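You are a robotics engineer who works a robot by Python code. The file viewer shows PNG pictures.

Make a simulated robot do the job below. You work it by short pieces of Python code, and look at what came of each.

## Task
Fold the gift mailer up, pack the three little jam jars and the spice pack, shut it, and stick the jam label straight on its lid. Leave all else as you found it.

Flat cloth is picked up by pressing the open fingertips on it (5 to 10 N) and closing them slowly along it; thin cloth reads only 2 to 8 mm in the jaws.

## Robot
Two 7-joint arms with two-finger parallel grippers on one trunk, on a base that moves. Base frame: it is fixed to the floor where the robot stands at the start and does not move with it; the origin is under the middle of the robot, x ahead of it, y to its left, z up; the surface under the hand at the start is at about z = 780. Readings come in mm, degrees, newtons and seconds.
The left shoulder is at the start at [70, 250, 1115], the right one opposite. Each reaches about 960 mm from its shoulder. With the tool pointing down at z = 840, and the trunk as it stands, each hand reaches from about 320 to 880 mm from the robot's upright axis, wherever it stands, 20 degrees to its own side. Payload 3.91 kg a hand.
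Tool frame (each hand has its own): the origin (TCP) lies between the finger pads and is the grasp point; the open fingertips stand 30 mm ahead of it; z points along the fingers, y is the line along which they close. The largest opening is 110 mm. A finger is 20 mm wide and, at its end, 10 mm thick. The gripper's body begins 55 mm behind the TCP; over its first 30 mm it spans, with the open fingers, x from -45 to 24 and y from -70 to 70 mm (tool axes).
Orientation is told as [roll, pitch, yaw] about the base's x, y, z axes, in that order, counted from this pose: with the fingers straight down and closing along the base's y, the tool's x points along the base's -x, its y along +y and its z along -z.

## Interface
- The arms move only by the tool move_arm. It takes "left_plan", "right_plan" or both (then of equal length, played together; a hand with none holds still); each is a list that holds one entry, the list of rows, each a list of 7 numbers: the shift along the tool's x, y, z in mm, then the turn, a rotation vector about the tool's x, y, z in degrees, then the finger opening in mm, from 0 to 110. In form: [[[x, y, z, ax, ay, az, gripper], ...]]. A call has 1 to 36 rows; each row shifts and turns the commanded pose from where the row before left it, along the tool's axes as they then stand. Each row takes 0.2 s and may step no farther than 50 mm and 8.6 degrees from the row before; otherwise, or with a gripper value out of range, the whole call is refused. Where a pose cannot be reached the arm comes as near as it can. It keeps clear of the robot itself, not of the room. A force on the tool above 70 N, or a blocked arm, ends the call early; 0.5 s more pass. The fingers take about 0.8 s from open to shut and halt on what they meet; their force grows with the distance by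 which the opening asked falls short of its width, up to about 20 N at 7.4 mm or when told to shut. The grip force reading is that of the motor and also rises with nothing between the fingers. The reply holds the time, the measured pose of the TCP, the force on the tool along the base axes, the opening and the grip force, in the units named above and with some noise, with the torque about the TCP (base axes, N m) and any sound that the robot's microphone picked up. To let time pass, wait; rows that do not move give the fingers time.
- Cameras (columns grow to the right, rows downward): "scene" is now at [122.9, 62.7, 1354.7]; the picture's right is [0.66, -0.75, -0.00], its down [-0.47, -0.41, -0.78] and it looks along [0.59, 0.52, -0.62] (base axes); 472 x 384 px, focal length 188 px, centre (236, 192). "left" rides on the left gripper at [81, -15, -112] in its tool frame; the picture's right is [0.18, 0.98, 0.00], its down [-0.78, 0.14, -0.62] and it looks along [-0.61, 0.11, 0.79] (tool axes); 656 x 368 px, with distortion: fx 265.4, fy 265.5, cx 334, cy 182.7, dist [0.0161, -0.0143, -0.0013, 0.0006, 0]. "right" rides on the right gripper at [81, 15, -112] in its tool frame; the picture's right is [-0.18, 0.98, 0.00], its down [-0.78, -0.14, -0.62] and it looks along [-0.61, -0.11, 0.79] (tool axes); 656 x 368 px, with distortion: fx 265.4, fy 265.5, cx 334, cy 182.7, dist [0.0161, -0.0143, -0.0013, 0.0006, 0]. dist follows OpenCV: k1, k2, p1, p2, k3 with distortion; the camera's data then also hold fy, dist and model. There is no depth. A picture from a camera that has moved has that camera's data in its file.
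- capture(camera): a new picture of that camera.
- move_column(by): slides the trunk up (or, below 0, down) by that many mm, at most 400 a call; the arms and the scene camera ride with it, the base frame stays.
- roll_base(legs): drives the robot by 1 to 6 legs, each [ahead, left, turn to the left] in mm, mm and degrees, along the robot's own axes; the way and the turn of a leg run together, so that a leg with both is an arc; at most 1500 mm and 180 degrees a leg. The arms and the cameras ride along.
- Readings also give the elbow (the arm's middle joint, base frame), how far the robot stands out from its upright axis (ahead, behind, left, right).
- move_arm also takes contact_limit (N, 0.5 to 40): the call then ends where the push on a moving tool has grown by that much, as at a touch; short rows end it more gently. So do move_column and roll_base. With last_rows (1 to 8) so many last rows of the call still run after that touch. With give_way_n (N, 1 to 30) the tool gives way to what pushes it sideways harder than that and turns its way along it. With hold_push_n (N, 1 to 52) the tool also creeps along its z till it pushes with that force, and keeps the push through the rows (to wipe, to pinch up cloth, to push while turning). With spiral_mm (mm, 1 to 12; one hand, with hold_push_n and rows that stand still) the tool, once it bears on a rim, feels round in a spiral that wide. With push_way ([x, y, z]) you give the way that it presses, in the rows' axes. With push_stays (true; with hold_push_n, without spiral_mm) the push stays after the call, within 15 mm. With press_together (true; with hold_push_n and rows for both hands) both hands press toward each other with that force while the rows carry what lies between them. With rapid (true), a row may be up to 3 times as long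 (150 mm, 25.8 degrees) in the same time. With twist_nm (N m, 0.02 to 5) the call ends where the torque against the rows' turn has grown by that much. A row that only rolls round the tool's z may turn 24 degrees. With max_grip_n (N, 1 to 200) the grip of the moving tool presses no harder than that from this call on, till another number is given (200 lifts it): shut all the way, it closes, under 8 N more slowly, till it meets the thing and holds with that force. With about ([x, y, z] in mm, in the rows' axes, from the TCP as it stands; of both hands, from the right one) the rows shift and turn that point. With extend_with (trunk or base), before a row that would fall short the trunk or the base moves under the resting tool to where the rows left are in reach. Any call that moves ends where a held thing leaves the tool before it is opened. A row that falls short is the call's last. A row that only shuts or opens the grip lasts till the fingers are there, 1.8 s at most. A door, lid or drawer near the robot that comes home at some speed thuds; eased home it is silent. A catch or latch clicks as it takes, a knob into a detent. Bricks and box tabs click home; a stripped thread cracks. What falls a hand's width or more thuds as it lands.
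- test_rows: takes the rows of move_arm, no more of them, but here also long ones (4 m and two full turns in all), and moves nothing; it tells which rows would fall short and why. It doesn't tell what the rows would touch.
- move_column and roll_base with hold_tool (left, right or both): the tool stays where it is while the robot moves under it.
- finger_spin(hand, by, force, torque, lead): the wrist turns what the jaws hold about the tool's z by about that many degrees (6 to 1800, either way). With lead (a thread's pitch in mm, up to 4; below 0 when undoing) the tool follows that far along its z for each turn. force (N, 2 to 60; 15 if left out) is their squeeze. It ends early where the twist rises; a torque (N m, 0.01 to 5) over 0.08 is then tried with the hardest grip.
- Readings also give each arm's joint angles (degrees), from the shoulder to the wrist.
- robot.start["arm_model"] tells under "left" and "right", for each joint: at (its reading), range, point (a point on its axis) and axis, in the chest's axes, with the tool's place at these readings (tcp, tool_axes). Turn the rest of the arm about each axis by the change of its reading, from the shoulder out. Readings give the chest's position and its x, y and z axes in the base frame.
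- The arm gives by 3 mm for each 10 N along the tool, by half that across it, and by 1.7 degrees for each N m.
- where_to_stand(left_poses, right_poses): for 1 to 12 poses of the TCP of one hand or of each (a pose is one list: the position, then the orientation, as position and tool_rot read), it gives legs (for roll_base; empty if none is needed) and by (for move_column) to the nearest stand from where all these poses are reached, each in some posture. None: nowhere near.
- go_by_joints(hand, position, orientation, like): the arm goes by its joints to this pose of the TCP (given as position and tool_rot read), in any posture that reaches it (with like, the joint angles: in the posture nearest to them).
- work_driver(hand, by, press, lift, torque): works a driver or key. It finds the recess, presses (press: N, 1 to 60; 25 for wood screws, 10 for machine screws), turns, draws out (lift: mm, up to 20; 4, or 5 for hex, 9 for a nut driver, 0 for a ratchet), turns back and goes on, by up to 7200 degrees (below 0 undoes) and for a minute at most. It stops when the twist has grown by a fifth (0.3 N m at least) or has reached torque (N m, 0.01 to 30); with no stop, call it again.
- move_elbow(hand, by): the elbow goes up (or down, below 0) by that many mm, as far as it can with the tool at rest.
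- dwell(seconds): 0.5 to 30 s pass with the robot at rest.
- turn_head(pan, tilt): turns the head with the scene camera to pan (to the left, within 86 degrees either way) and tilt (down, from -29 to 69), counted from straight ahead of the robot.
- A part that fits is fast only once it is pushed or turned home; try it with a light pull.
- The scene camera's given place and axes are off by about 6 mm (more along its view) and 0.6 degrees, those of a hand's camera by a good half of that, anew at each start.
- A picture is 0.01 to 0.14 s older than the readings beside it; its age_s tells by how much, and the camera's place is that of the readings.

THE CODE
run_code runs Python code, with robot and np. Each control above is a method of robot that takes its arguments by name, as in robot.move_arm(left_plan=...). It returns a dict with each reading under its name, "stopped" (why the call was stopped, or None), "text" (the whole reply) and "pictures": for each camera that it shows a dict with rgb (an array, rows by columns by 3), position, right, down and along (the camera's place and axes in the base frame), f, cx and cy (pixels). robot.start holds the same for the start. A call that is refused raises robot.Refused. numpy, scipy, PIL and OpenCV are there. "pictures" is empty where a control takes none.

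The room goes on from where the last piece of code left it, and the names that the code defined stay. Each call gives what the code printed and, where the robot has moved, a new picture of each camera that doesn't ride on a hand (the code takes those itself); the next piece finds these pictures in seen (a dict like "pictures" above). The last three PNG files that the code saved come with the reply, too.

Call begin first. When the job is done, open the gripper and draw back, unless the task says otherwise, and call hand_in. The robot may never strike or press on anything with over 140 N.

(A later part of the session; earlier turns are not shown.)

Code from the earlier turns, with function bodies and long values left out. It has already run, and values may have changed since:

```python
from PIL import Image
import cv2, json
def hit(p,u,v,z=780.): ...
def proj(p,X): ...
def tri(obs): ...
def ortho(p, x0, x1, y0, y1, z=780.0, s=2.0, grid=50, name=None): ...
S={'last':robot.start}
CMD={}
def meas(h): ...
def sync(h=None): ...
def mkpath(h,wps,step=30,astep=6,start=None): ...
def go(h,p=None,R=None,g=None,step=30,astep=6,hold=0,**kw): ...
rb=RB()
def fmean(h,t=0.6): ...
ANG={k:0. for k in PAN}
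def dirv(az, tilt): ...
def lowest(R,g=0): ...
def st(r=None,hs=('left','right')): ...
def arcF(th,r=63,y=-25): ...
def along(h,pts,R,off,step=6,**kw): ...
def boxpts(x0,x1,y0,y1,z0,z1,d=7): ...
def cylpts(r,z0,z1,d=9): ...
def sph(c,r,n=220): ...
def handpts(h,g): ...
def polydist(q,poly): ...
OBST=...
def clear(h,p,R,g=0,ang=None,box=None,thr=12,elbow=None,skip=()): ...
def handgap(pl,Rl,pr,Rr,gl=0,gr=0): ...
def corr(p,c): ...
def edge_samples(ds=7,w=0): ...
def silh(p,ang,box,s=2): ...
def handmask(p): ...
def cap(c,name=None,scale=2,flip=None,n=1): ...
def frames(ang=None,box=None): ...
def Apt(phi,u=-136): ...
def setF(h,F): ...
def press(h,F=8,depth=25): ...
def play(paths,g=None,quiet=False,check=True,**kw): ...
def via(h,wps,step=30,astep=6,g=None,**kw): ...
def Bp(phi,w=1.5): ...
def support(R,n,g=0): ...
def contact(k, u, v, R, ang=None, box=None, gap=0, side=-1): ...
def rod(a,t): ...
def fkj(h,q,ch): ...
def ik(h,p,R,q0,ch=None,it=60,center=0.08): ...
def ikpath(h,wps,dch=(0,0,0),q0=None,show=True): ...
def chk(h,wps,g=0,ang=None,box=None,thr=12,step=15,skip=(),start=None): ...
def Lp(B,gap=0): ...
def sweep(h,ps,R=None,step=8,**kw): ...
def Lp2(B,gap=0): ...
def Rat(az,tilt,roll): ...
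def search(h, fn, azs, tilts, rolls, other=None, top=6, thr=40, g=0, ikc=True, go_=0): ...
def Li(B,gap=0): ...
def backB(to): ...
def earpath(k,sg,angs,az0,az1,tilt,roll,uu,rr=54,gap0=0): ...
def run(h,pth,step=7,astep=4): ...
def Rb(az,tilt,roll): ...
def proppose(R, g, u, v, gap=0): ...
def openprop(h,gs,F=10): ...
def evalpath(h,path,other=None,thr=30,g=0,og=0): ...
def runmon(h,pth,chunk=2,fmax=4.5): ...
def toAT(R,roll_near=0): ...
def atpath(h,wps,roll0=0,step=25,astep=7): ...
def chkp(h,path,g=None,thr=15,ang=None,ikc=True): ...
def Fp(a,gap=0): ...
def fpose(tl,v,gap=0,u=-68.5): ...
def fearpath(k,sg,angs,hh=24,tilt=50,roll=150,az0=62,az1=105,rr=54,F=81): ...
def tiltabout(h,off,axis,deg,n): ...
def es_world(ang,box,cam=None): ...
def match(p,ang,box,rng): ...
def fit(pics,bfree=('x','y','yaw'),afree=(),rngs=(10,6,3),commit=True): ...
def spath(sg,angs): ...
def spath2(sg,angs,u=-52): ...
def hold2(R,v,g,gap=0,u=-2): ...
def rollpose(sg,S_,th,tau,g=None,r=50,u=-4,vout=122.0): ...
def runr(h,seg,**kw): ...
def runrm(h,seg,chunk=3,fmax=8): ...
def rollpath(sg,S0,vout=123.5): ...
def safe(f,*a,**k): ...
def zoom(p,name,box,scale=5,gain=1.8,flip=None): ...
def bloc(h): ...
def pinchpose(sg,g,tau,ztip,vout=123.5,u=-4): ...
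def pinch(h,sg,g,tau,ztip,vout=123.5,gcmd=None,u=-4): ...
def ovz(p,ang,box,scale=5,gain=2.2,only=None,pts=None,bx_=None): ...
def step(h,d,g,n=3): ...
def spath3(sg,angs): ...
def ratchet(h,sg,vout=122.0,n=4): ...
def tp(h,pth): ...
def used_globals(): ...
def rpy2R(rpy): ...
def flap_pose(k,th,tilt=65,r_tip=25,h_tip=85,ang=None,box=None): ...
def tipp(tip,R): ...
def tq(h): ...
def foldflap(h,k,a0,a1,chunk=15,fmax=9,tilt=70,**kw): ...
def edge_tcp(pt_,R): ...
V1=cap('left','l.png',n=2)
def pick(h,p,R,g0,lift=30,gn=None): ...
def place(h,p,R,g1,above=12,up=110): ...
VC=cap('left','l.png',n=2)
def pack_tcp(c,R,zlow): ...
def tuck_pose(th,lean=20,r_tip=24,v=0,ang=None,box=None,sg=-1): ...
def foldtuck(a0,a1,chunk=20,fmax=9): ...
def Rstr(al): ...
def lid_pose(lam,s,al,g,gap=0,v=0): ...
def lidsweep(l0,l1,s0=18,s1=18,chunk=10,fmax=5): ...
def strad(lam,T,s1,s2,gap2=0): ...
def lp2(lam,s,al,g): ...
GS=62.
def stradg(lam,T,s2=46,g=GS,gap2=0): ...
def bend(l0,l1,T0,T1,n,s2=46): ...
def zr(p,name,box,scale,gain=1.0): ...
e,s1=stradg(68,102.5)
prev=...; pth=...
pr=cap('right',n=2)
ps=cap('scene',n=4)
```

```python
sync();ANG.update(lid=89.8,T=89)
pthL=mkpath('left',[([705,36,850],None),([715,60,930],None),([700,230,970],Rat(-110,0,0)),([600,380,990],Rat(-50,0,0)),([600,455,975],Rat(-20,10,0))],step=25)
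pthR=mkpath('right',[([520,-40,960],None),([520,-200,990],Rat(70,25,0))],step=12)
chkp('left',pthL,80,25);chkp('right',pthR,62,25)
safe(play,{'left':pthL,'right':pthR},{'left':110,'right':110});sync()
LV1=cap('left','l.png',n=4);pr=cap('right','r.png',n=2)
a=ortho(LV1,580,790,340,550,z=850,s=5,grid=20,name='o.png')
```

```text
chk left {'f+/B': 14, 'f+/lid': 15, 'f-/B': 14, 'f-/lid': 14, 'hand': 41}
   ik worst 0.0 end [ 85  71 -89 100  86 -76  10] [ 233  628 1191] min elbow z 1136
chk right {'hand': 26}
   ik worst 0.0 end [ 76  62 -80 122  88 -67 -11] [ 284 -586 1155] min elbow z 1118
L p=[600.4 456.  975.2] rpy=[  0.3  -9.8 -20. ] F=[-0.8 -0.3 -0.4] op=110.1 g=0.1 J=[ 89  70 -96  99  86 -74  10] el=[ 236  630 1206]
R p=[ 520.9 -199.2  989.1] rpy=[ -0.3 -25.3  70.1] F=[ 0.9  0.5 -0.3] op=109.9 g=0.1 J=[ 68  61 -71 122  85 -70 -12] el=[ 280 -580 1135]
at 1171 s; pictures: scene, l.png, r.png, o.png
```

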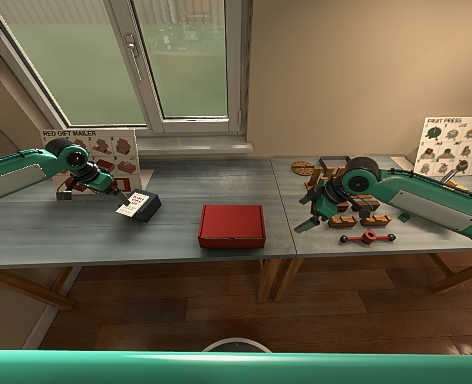

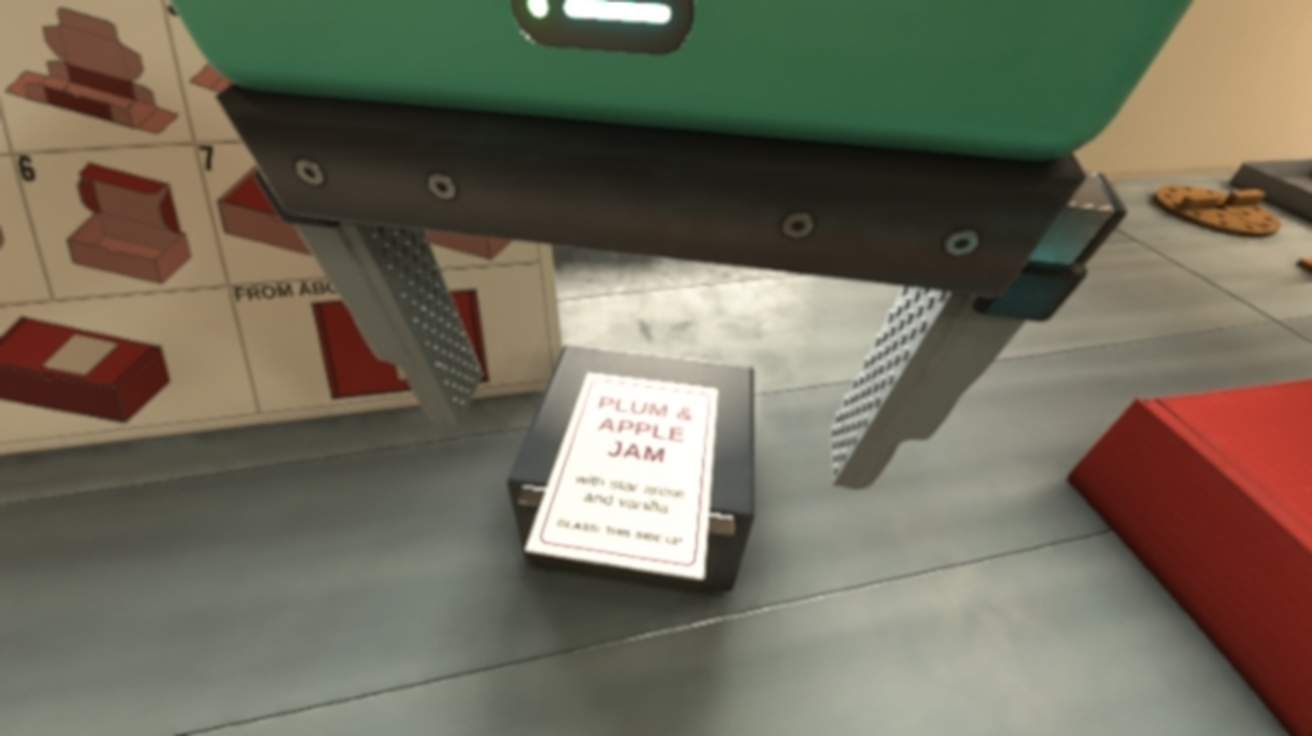

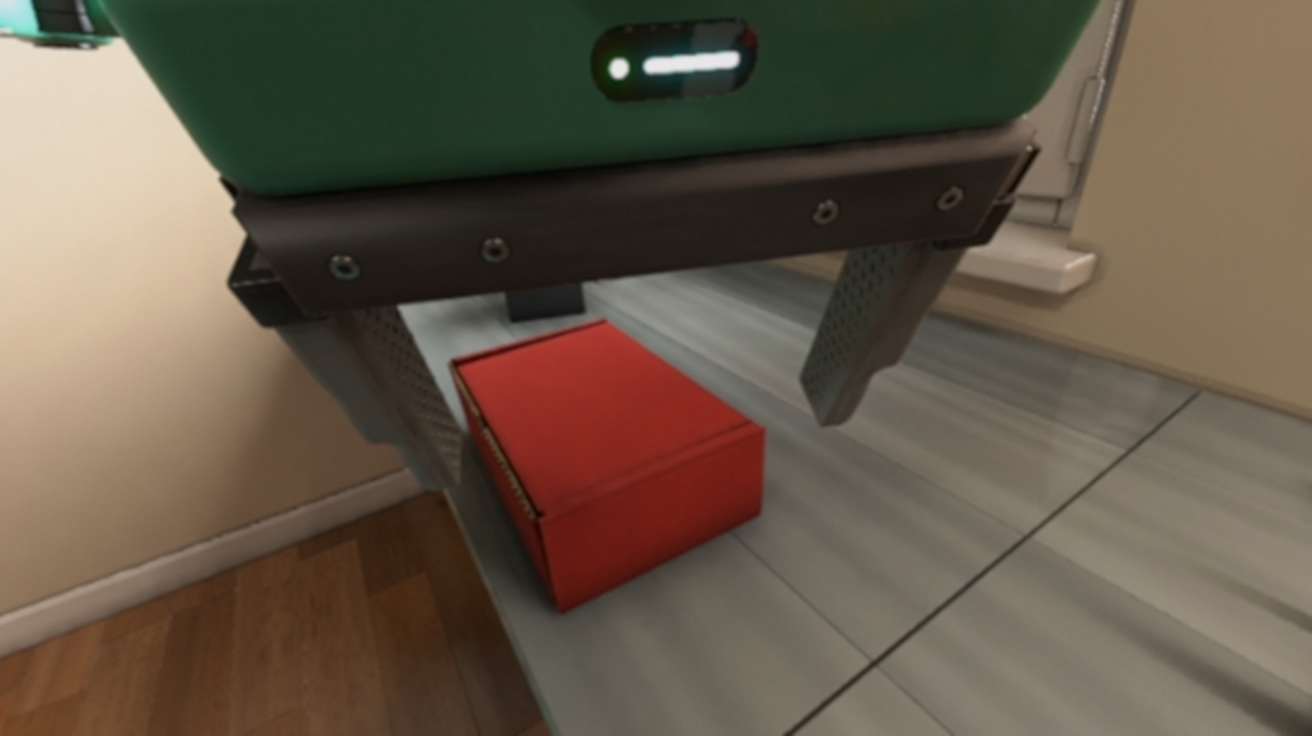

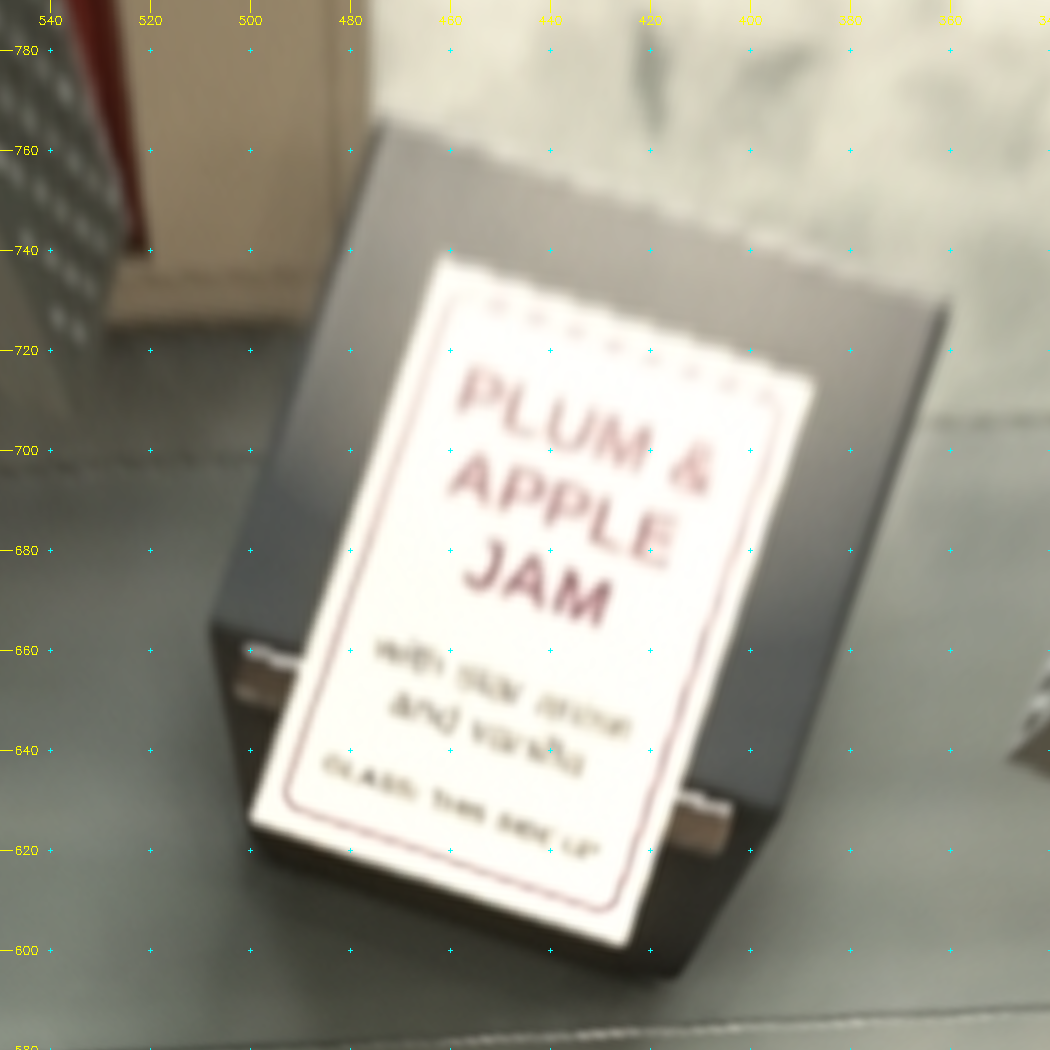

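```python
pthL=mkpath('left',[([600,560,960],Rat(-70,35,0)),([660,600,935],Rat(-105,52,0))],step=22)
chkp('left',pthL,110,25)
safe(play,{'left':pthL});LV2=cap('left','l.png',n=4,scale=2.5)
pthL=mkpath('left',[([600,540,960],Rat(-60,35,0)),([560,470,930],Rat(-19,35,0))],step=22)
chkp('left',pthL,110,25)
safe(play,{'left':pthL});LV3=cap('left','l2.png',n=4,scale=2.5)
```

```text
chk left {'hand': 566}
   ik worst 31.0 end [  76   38  -74    2  117 -115 -135] [ 398  492 1141] min elbow z 1140
Short: left hand would fall short: row 16, 17 (row 16: the arm is stretched; short by 4.0 mm and 2.0 degrees; no clear posture reaches the last pose from here; it does with the base 71.0 mm ahead and 71.0 to the left; it does with the tool turned by [20.0, -15.0, 17.0] degrees about the base axes; with extend_with the robot looks for a place from which the rows are in reach)
chk left {'hand': 564}
   ik worst 0.0 end [ 70  85 -89 112  73 -39  15] [ 132  655 1196] min elbow z 1191
L p=[561.7 469.7 928.8] rpy=[ -0.4 -35.1 -18.9] F=[ 0.1 -0.5  0.6] op=110.1 g=0.1 J=[ 74  85 -91 112  74 -39  14] el=[ 132  659 1191]
at 1175 s; pictures: scene, l.png, l2.png
```

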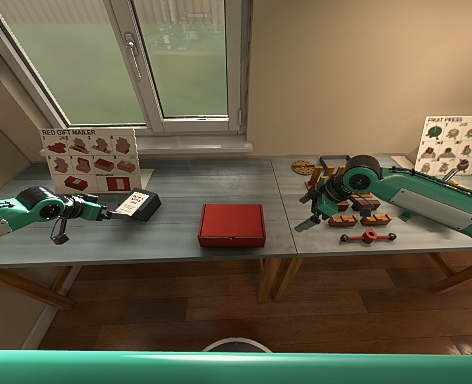

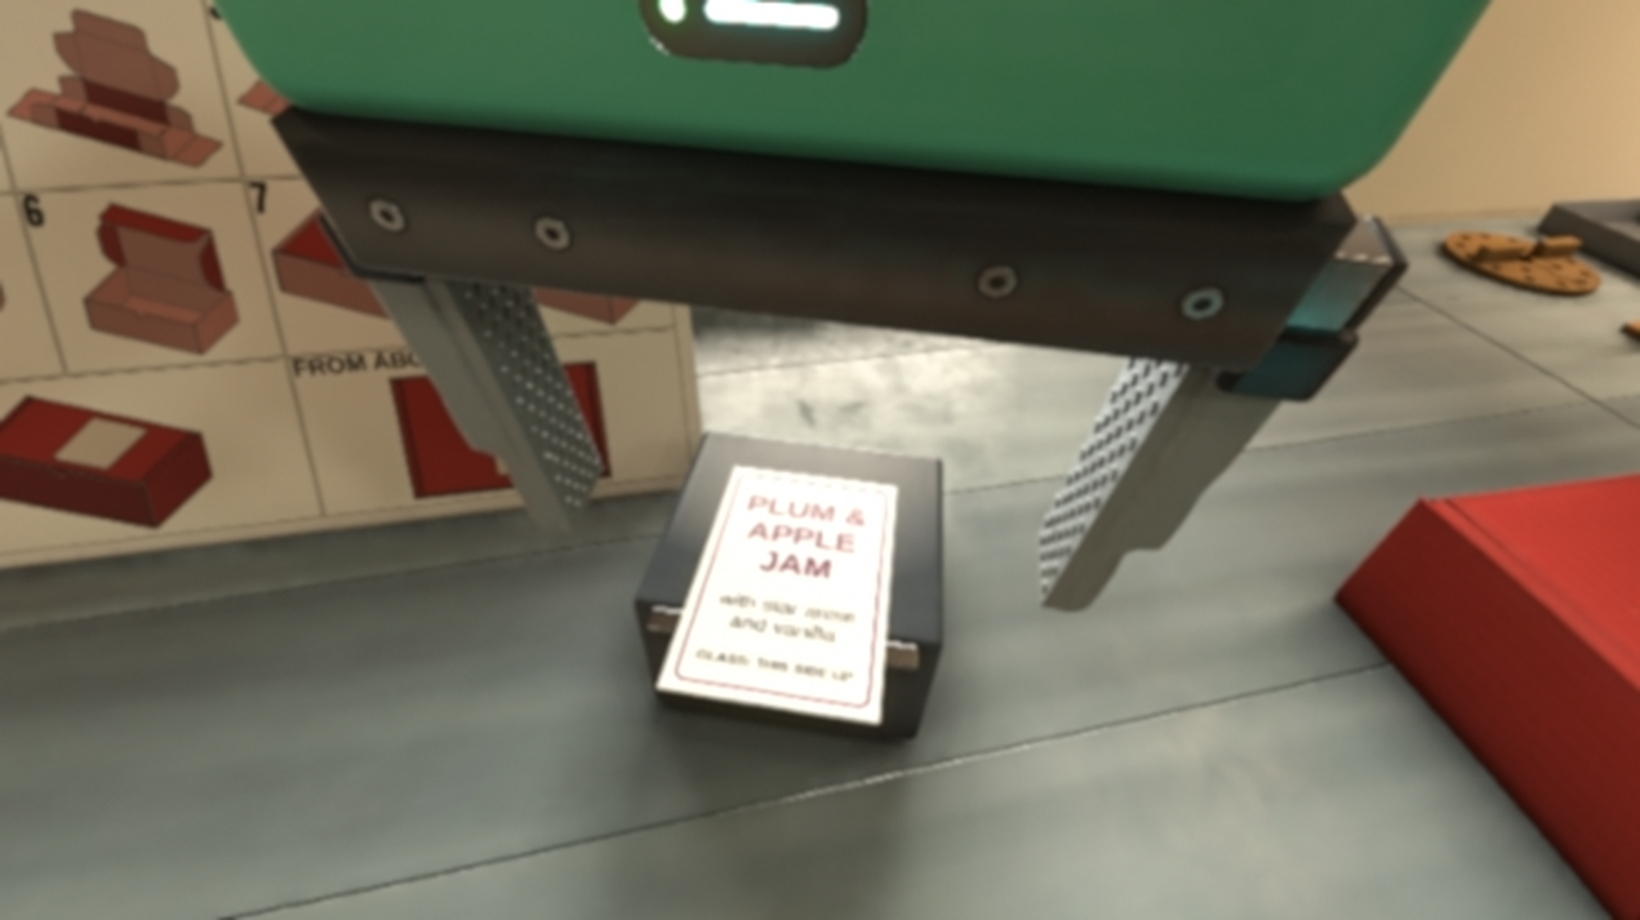

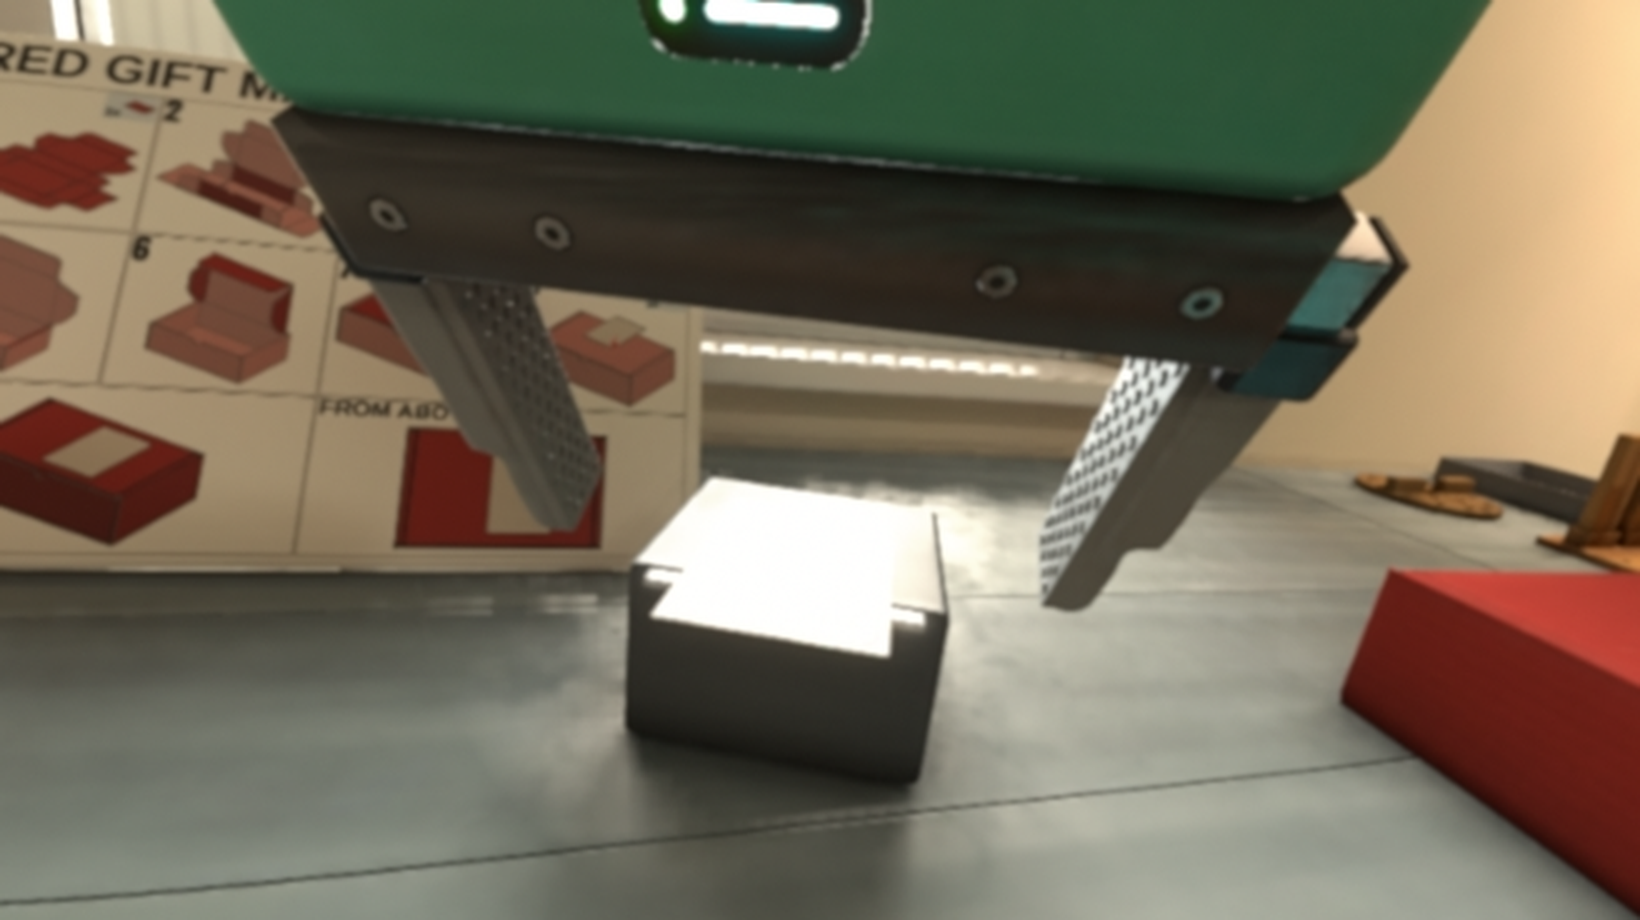

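```python
def raw(p,X,Y,s): return (p,655.5-(X+0.5)/s,367.5-(Y+0.5)/s)
obs={'TL':[raw(LV2,733,466,2.5),raw(V1,233,430,2)],
'TR':[raw(LV2,897,486,2.5),raw(V1,364,512,2),raw(VC,1029,446,2)],
'BR':[raw(LV2,881,724,2.5),raw(LV3,889,656,2.5)],
'BL':[raw(LV2,658,688,2.5),raw(LV3,653,616,2.5),raw(VC,861,679,2)],
'dFL':[raw(LV2,637,598,2.5),raw(LV3,634,566,2.5),raw(VC,792,562,2)],
'dFR':[raw(LV2,942,642,2.5),raw(LV3,946,611,2.5),raw(VC,1149,647,2)],
'dBL':[raw(LV2,706,433,2.5),raw(LV3,711,478,2.5),raw(V1,262,372,2)],
'dBR':[raw(LV2,941,459,2.5),raw(LV3,935,513,2.5),raw(V1,456,482,2)]}
LP={}
for k,o in obs.items():
    LP[k],e=tri(o);print(k,LP[k],e)
print('w',np.linalg.norm(LP['TL']-LP['TR']),np.linalg.norm(LP['BL']-LP['BR']),'l',np.linalg.norm(LP['TL']-LP['BL']),np.linalg.norm(LP['TR']-LP['BR']))
```

```text
TL [730.5 462.8 856.4] [0.3, 0.5]
TR [705.3 390.2 856.8] [0.7, 0.6, 1.4]
BR [597.7 427.1 856.7] [1.1, 1.2]
BL [621.2 499.3 856.9] [1.2, 0.4, 1.3]
dFL [662.1 507.6 853.4] [1.6, 0.5, 2.5]
dFR [623.5 398.1 856.5] [2.2, 1.2, 3.5]
dBL [762.1 473.4 853.6] [0.9, 1.2, 1.3]
dBR [724.4 362.3 854.4] [0.2, 0.2, 0.2]
w 76.82913665186483 75.85809118257859 l 115.23329382420002 113.76297426608326
at 1175 s; pictures: none, as the robot has not moved
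```

```python
pthR=mkpath('right',[([540,-100,1000],Rat(30,10,0)),([575,15,990],Rat(0,0,0))],step=22)
chkp('right',pthR,110,25)
safe(play,{'right':pthR});sync('right')
BV1=cap('right','r.png',n=4)
a=ortho(BV1,490,690,-110,180,z=857.5,s=5,grid=20,name='o.png')
def Rlab(az,pitch,side):
    z=dirv(az,90-pitch);x=side*dirv(az+90,90);return np.column_stack([x,np.cross(z,x),z])
LAZ=-18.7;LE=np.array([609.5,463.2,856.7]);ld=dirv(LAZ,90)
for side in (1,-1):
    q=np.array(S['last']['left_joint angles']);out=[]
    for p_,R_ in ((LE-70*ld+[0,0,40],Rlab(LAZ,25,side)),(LE-14*ld,Rlab(LAZ,0,side)),(np.array([500,250,900.]),Rlab(0,0,side)),(np.array([515,15,877.]),Rlab(0,8,side))):
        q,e,el=ik('left',p_,R_,q);out.append((round(float(e),1),[int(i) for i in q],[int(i) for i in el]))
    print(side,*out,sep='\n  ')
```

```text
chk right {'hand': 321}
   ik worst 0.0 end [ 83  17 -85  94  83 -94  76] [ 465 -341 1160] min elbow z 1131
R p=[573.6  15.6 990.2] rpy=[-0.1  0.2 -0.3] F=[ 0.7 -1.   0.5] op=109.9 g=0.0 J=[  77   16  -78   95   78 -100   76] el=[ 459 -336 1126]
1
  (0.0, [52, 89, -90, 111, -66, -12, 54], [99, 660, 1194])
  (0.0, [39, 74, -85, 95, -96, -42, 79], [164, 639, 1110])
  (0.0, [22, 56, -73, 127, -57, -71, 12], [176, 583, 992])
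  (0.0, [17, 16, -67, 112, -54, -74, -15], [204, 357, 840])
-1
  (0.0, [50, 89, -88, 111, 113, 12, 54], [99, 660, 1194])
  (0.0, [36, 74, -81, 95, 82, 41, 79], [160, 639, 1107])
  (0.0, [18, 55, -68, 127, 121, 69, 10], [163, 580, 982])
  (0.0, [10, 13, -60, 112, 121, 68, -20], [161, 336, 823])
at 1178 s; pictures: scene, r.png, o.png
```

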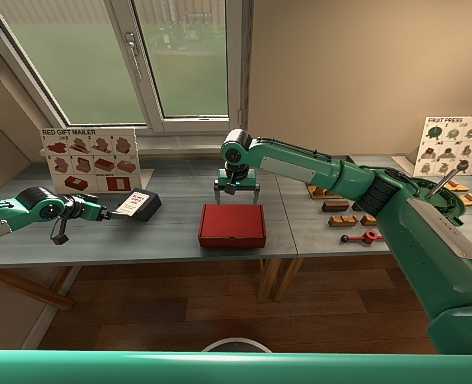

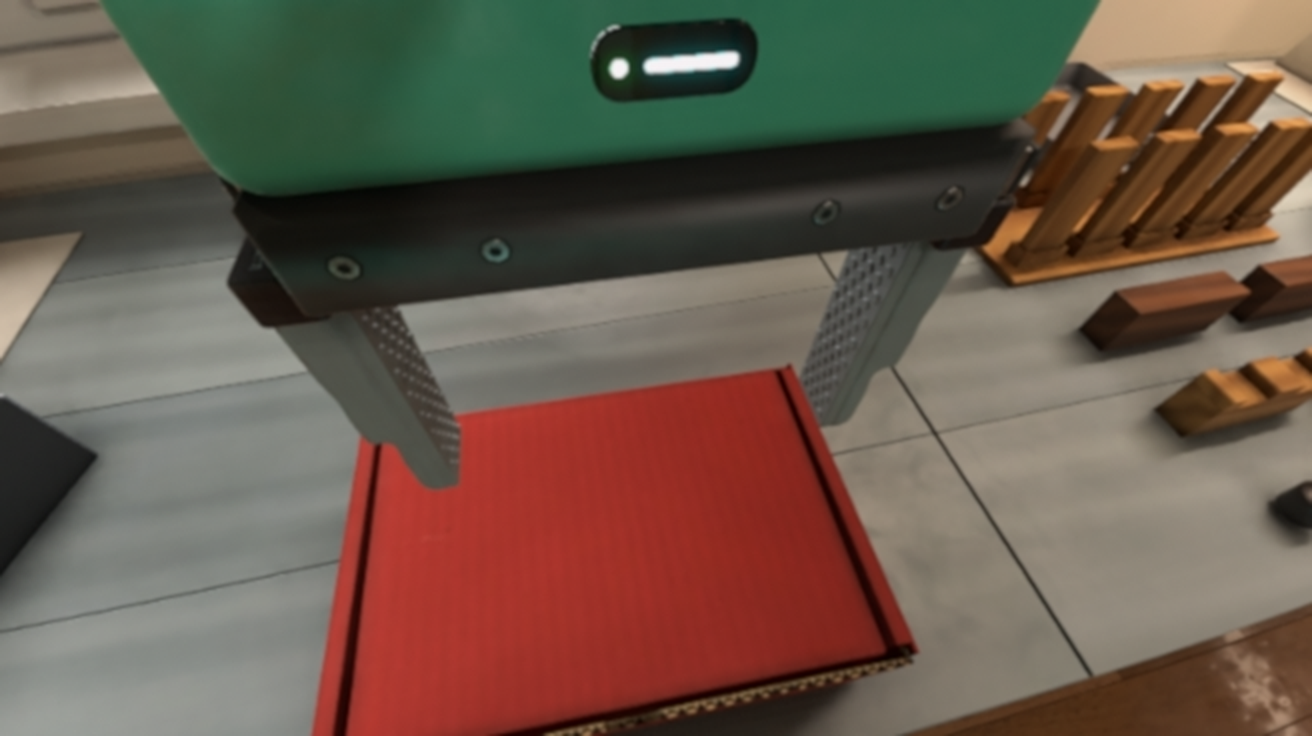

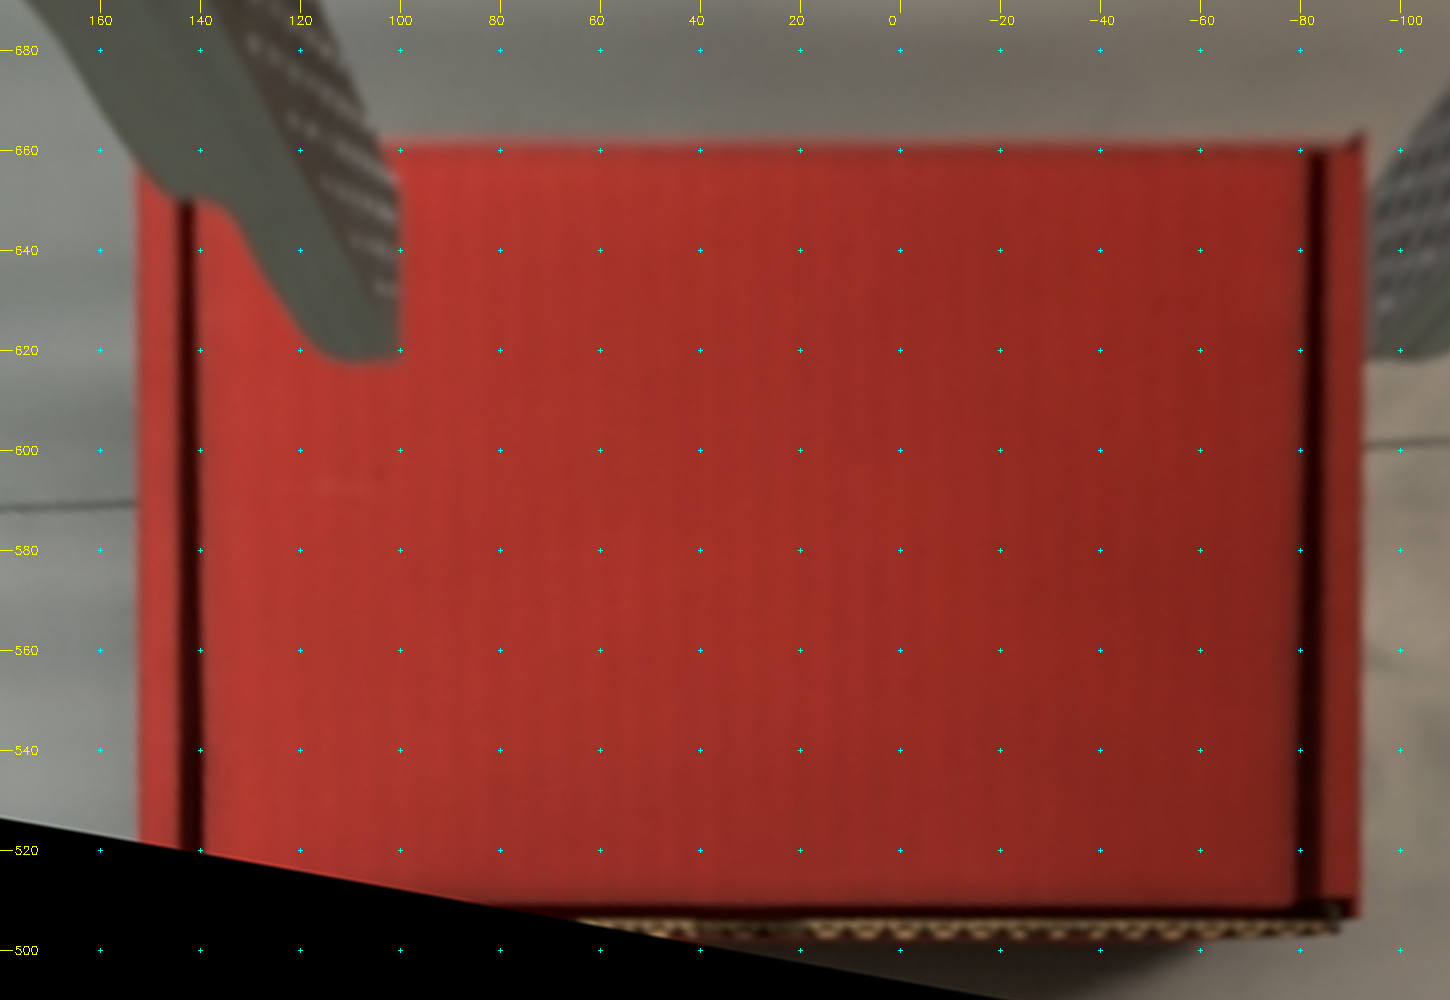

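```python
sync()
RG=Rlab(LAZ,0,-1)
print(toAT(RG,0))
OBST['disp']=((640,765),(362,508),(780,857))
pre=LE-60*ld
pthL=atpath('left',[([520,490,930],(LAZ,55,toAT(RG,0)[2])),(pre+[0,0,15],toAT(RG,0)),(pre,None)],roll0=0,step=20,astep=6)
print(len(pthL),tp('left',pthL[:36])[:300]);chkp('left',pthL,30,25)
pthR=mkpath('right',[([575,-60,1020],None)])
safe(play,{'left':pthL,'right':pthR},{'left':26});sync()
pl=cap('left',n=3)
im=pl['rgb'].copy();im=cv2.resize(im,None,fx=2.5,fy=2.5,interpolation=cv2.INTER_CUBIC)
for k in ('TL','TR','BL','BR'):
    u,v=proj(pl,LP[k])[0];cv2.drawMarker(im,(int((u+.5)*2.5),int((v+.5)*2.5)),(0,255,255),cv2.MARKER_CROSS,8,1)
Image.fromarray(im).rotate(90,expand=True).save('l.png')
```

```text
(np.float64(-18.7), np.float64(90.0), np.float64(-90.00000000000001))
23 every row is in reach
chk left {'hand': 339, 'body/table': 20}
   ik worst 267.0 end [ 157  144 -147  103  -43   23  170] [-26 503 908] min elbow z 908
L p=[552.6 479.9 856.3] rpy=[-90.   -0.1  71.3] F=[ 0.1  0.3 -0.7] op=26.1 g=0.0 J=[-12  22  24  98 109 -37   8] el=[ 19 416 849]
R p=[ 575.6  -59.3 1020.9] rpy=[-0.2  0.2 -0.2] F=[-0.2 -0.6  0.2] op=109.9 g=0.0 J=[  80   26  -76  100   82 -101   72] el=[ 444 -402 1144]
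at 1185 s; pictures: scene, l.png
```

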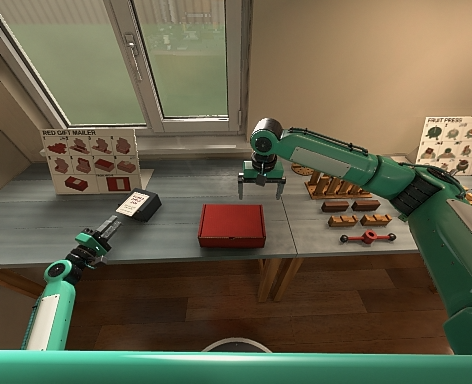

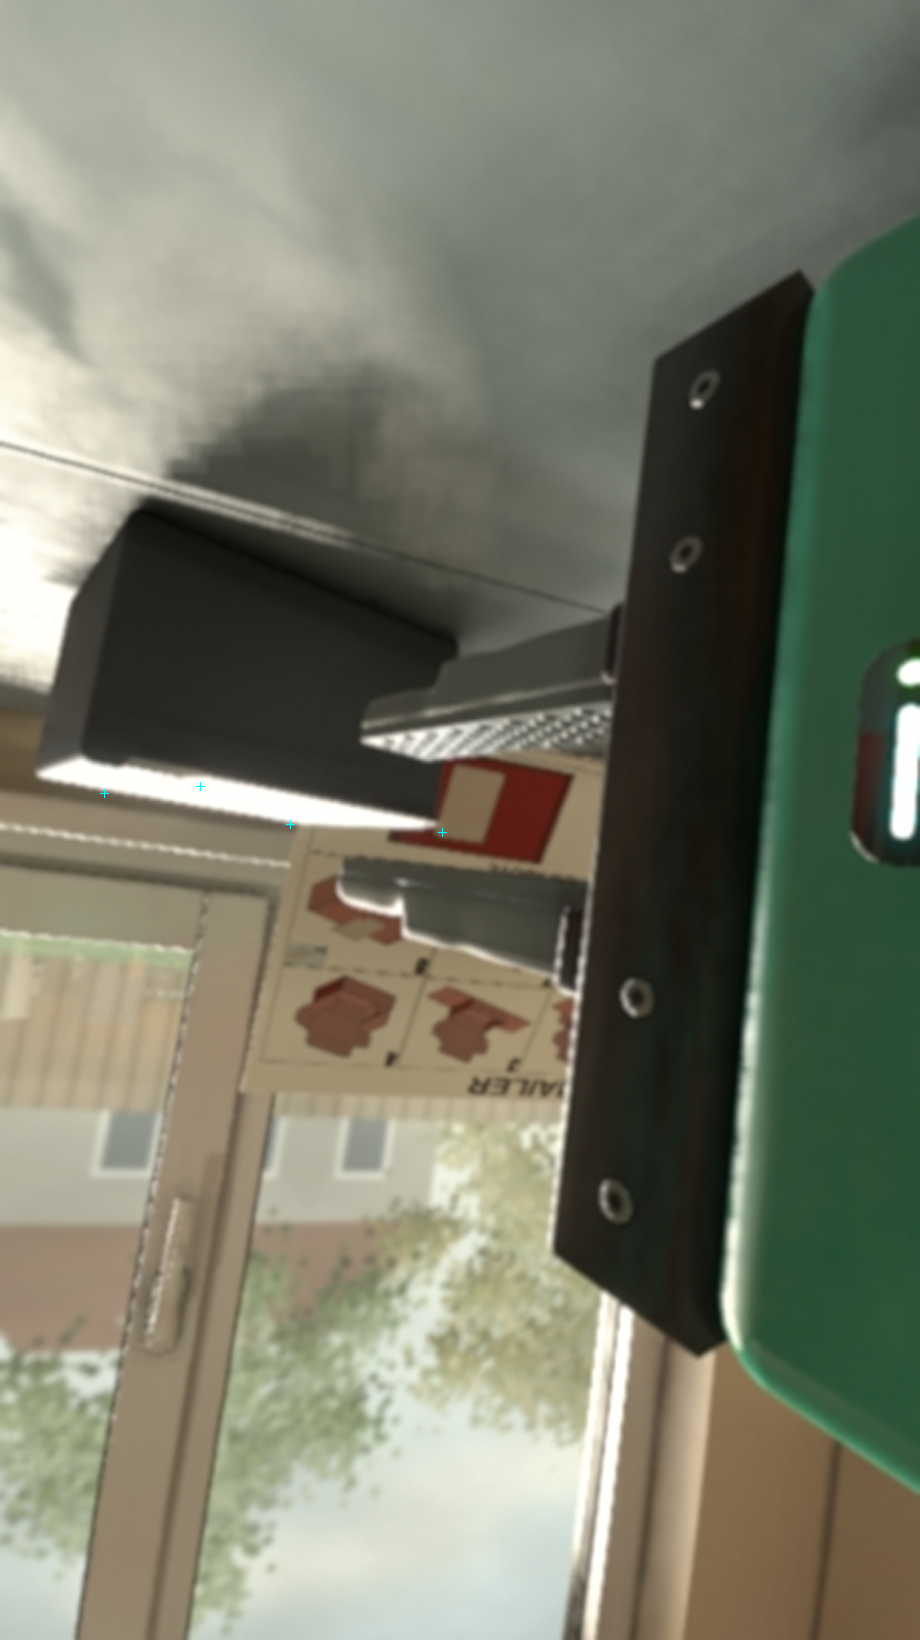

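```python
LQ={k:hit(*obs[k][0],z=854.) for k in ('TL','TR','BL','BR')}
print(LQ)
LE=(LQ['BL']+LQ['BR'])/2;ld=(LQ['TL']+LQ['TR'])/2-LE;print('len',np.linalg.norm(ld));ld/=np.linalg.norm(ld);LAZ=np.degrees(np.arctan2(ld[1],ld[0]));print(LE,LAZ)
RG=Rlab(LAZ,0,-1);DEP=16
PG=LE+(DEP-30)*ld
pth=mkpath('left',[(PG,RG),(PG-60*ld+[0,0,40],RG),([490,300,900],Rlab(-5,4,-1)),([500,100,900],Rlab(0,8,-1)),([515,11,876],Rlab(0,8,-1)),([470,11,880],None)],step=35,astep=8)
print(len(pth),tp('left',pth)[:300])
safe(go,'left',PG-25*ld,RG,step=10,quiet=True);sync('left')
safe(go,'left',PG,RG,step=5,contact_limit=2.5)
def sideview(p,name,box=None,s=5):
    im=np.rot90(p['rgb'],-1)
    if box: im=im[box[1]:box[3],box[0]:box[2]]
    Image.fromarray(np.ascontiguousarray(im)).resize((int(im.shape[1]*s),int(im.shape[0]*s)),Image.BICUBIC).save(name)
pl=cap('left',n=3);sideview(pl,'l.png',(100,240,368,440))
```

```text
{'TL': array([733.7, 462.8, 854. ]), 'TR': array([709.2, 388.7, 854. ]), 'BL': array([623.5, 498.9, 854. ]), 'BR': array([598.7, 425.7, 854. ])}
len 116.21109725928758
[611.1 462.3 854. ] -18.310169780247033
22 every row is in reach
L p=[598.7 466.1 854.7] rpy=[-89.8   0.   71.8] F=[-0.7 -0.6 -0.5] op=26.1 g=0.1 J=[ -6  23  19  95 105 -34  10] el=[ 61 422 840]
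at 1188 s; pictures: scene, l.png
```

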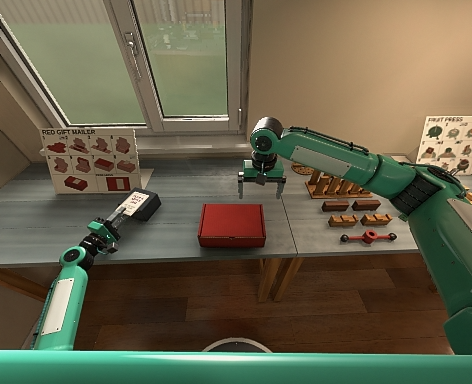

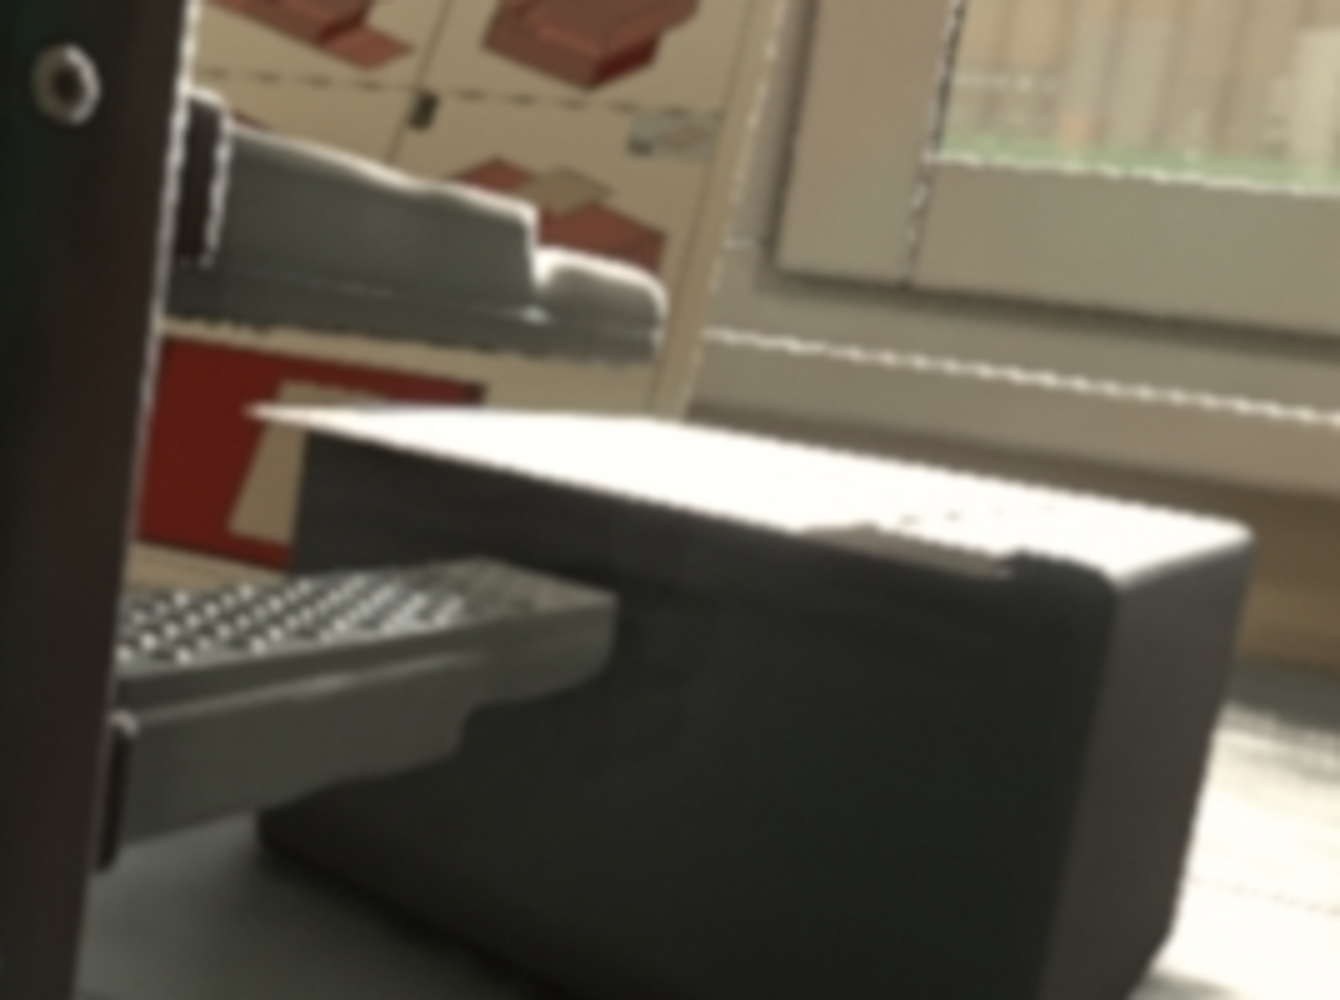

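```python
f0=fmean('left',1.0)[0]
safe(go,'left',None,None,g=7,hold=3)
pl=cap('left',n=3);sideview(pl,'l0.png',(130,290,300,370),8)
im=Image.open('l0.png');from PIL import ImageDraw;d=ImageDraw.Draw(im)
pm,Rm=meas('left')
def sv(p,X,box,s):
    u,v=proj(p,X)[0];return ((367-v-box[0]+0.5)*s,(u-box[1]+0.5)*s)
for X in (pm+Rm@[10,0,30],pm+Rm@[-38,0,14],pm+Rm@[38,0,14],pm+Rm@[0,0,14]):
    x_,y_=sv(pl,X,(130,290),8);d.ellipse([x_-3,y_-3,x_+3,y_+3],outline=(0,255,255))
im.save('l0.png');print(pm,fmean('left')[0]-f0)
```

```text
L p=[596.8 467.1 853.6] rpy=[-90.2  -0.1  71.8] F=[-0.2 -1.2  0.3] op=6.7 g=0.1 J=[ -6  22  19  95 106 -34   9] el=[ 58 417 838]
[596.8 467.1 853.6] [-0.2  0.3 -0.3]
at 1190 s; pictures: scene, l0.png
```

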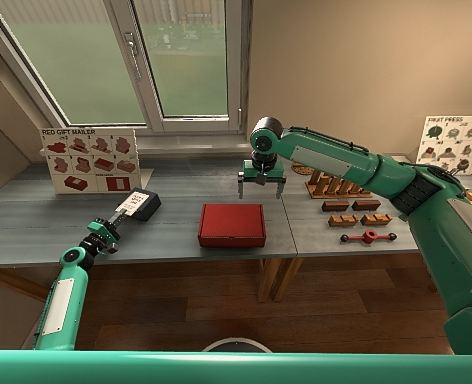

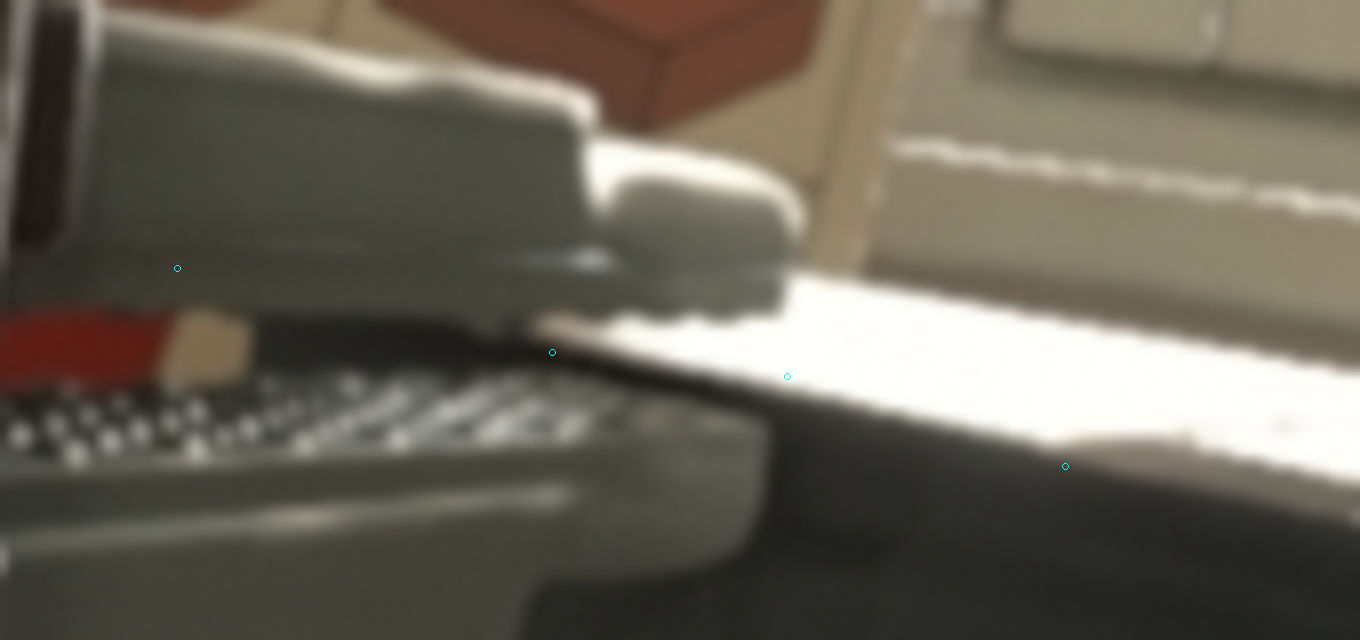

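```python
safe(go,'left',CMD['left'][0]+[0,0,0.7],g=0,hold=5,check=False)
f1=fmean('left',1.0)[0];print('F',f1-f0,'op',S['last']['left_opening'],'gf',S['last']['left_grip_force'])
pG,RGm=meas('left');print(pG,toAT(RGm,-90))
pl=cap('left',n=2);sideview(pl,'l0.png',(100,260,368,420),5)
for i in range(3):
    r=safe(go,'left',CMD['left'][0]+[0,0,1.2],quiet=True,check=False)
    f,m=tq('left');print((f-f0).round(1),m.round(2),S['last']['left_opening'])
    if np.linalg.norm(f-f0)>6: break
pl=cap('left',n=2);sideview(pl,'l.png',(100,260,368,420),5)
```

```text
L p=[597.5 467.2 854.5] rpy=[-90.2   0.   71.8] F=[ 0.9 -0.   1.9] op=0.0 g=18.3 J=[ -6  22  19  95 106 -34   9] el=[ 60 419 840]
F [0.3 0.7 1.8] op 0.0 gf 18.8
[597.5 467.2 854.5] (np.float64(-18.200000000000006), np.float64(90.2), np.float64(-90.00000000000001))
[-0.3 -0.4 -0.2] [ 0.  0. -0.] 0.0
[-0.1 -0.3  0. ] [-0.  -0.1 -0. ] 0.0
[-0.1  0.2 -0.4] [ 0. -0.  0.] 0.0
at 1196 s; pictures: scene, l0.png, l.png
```

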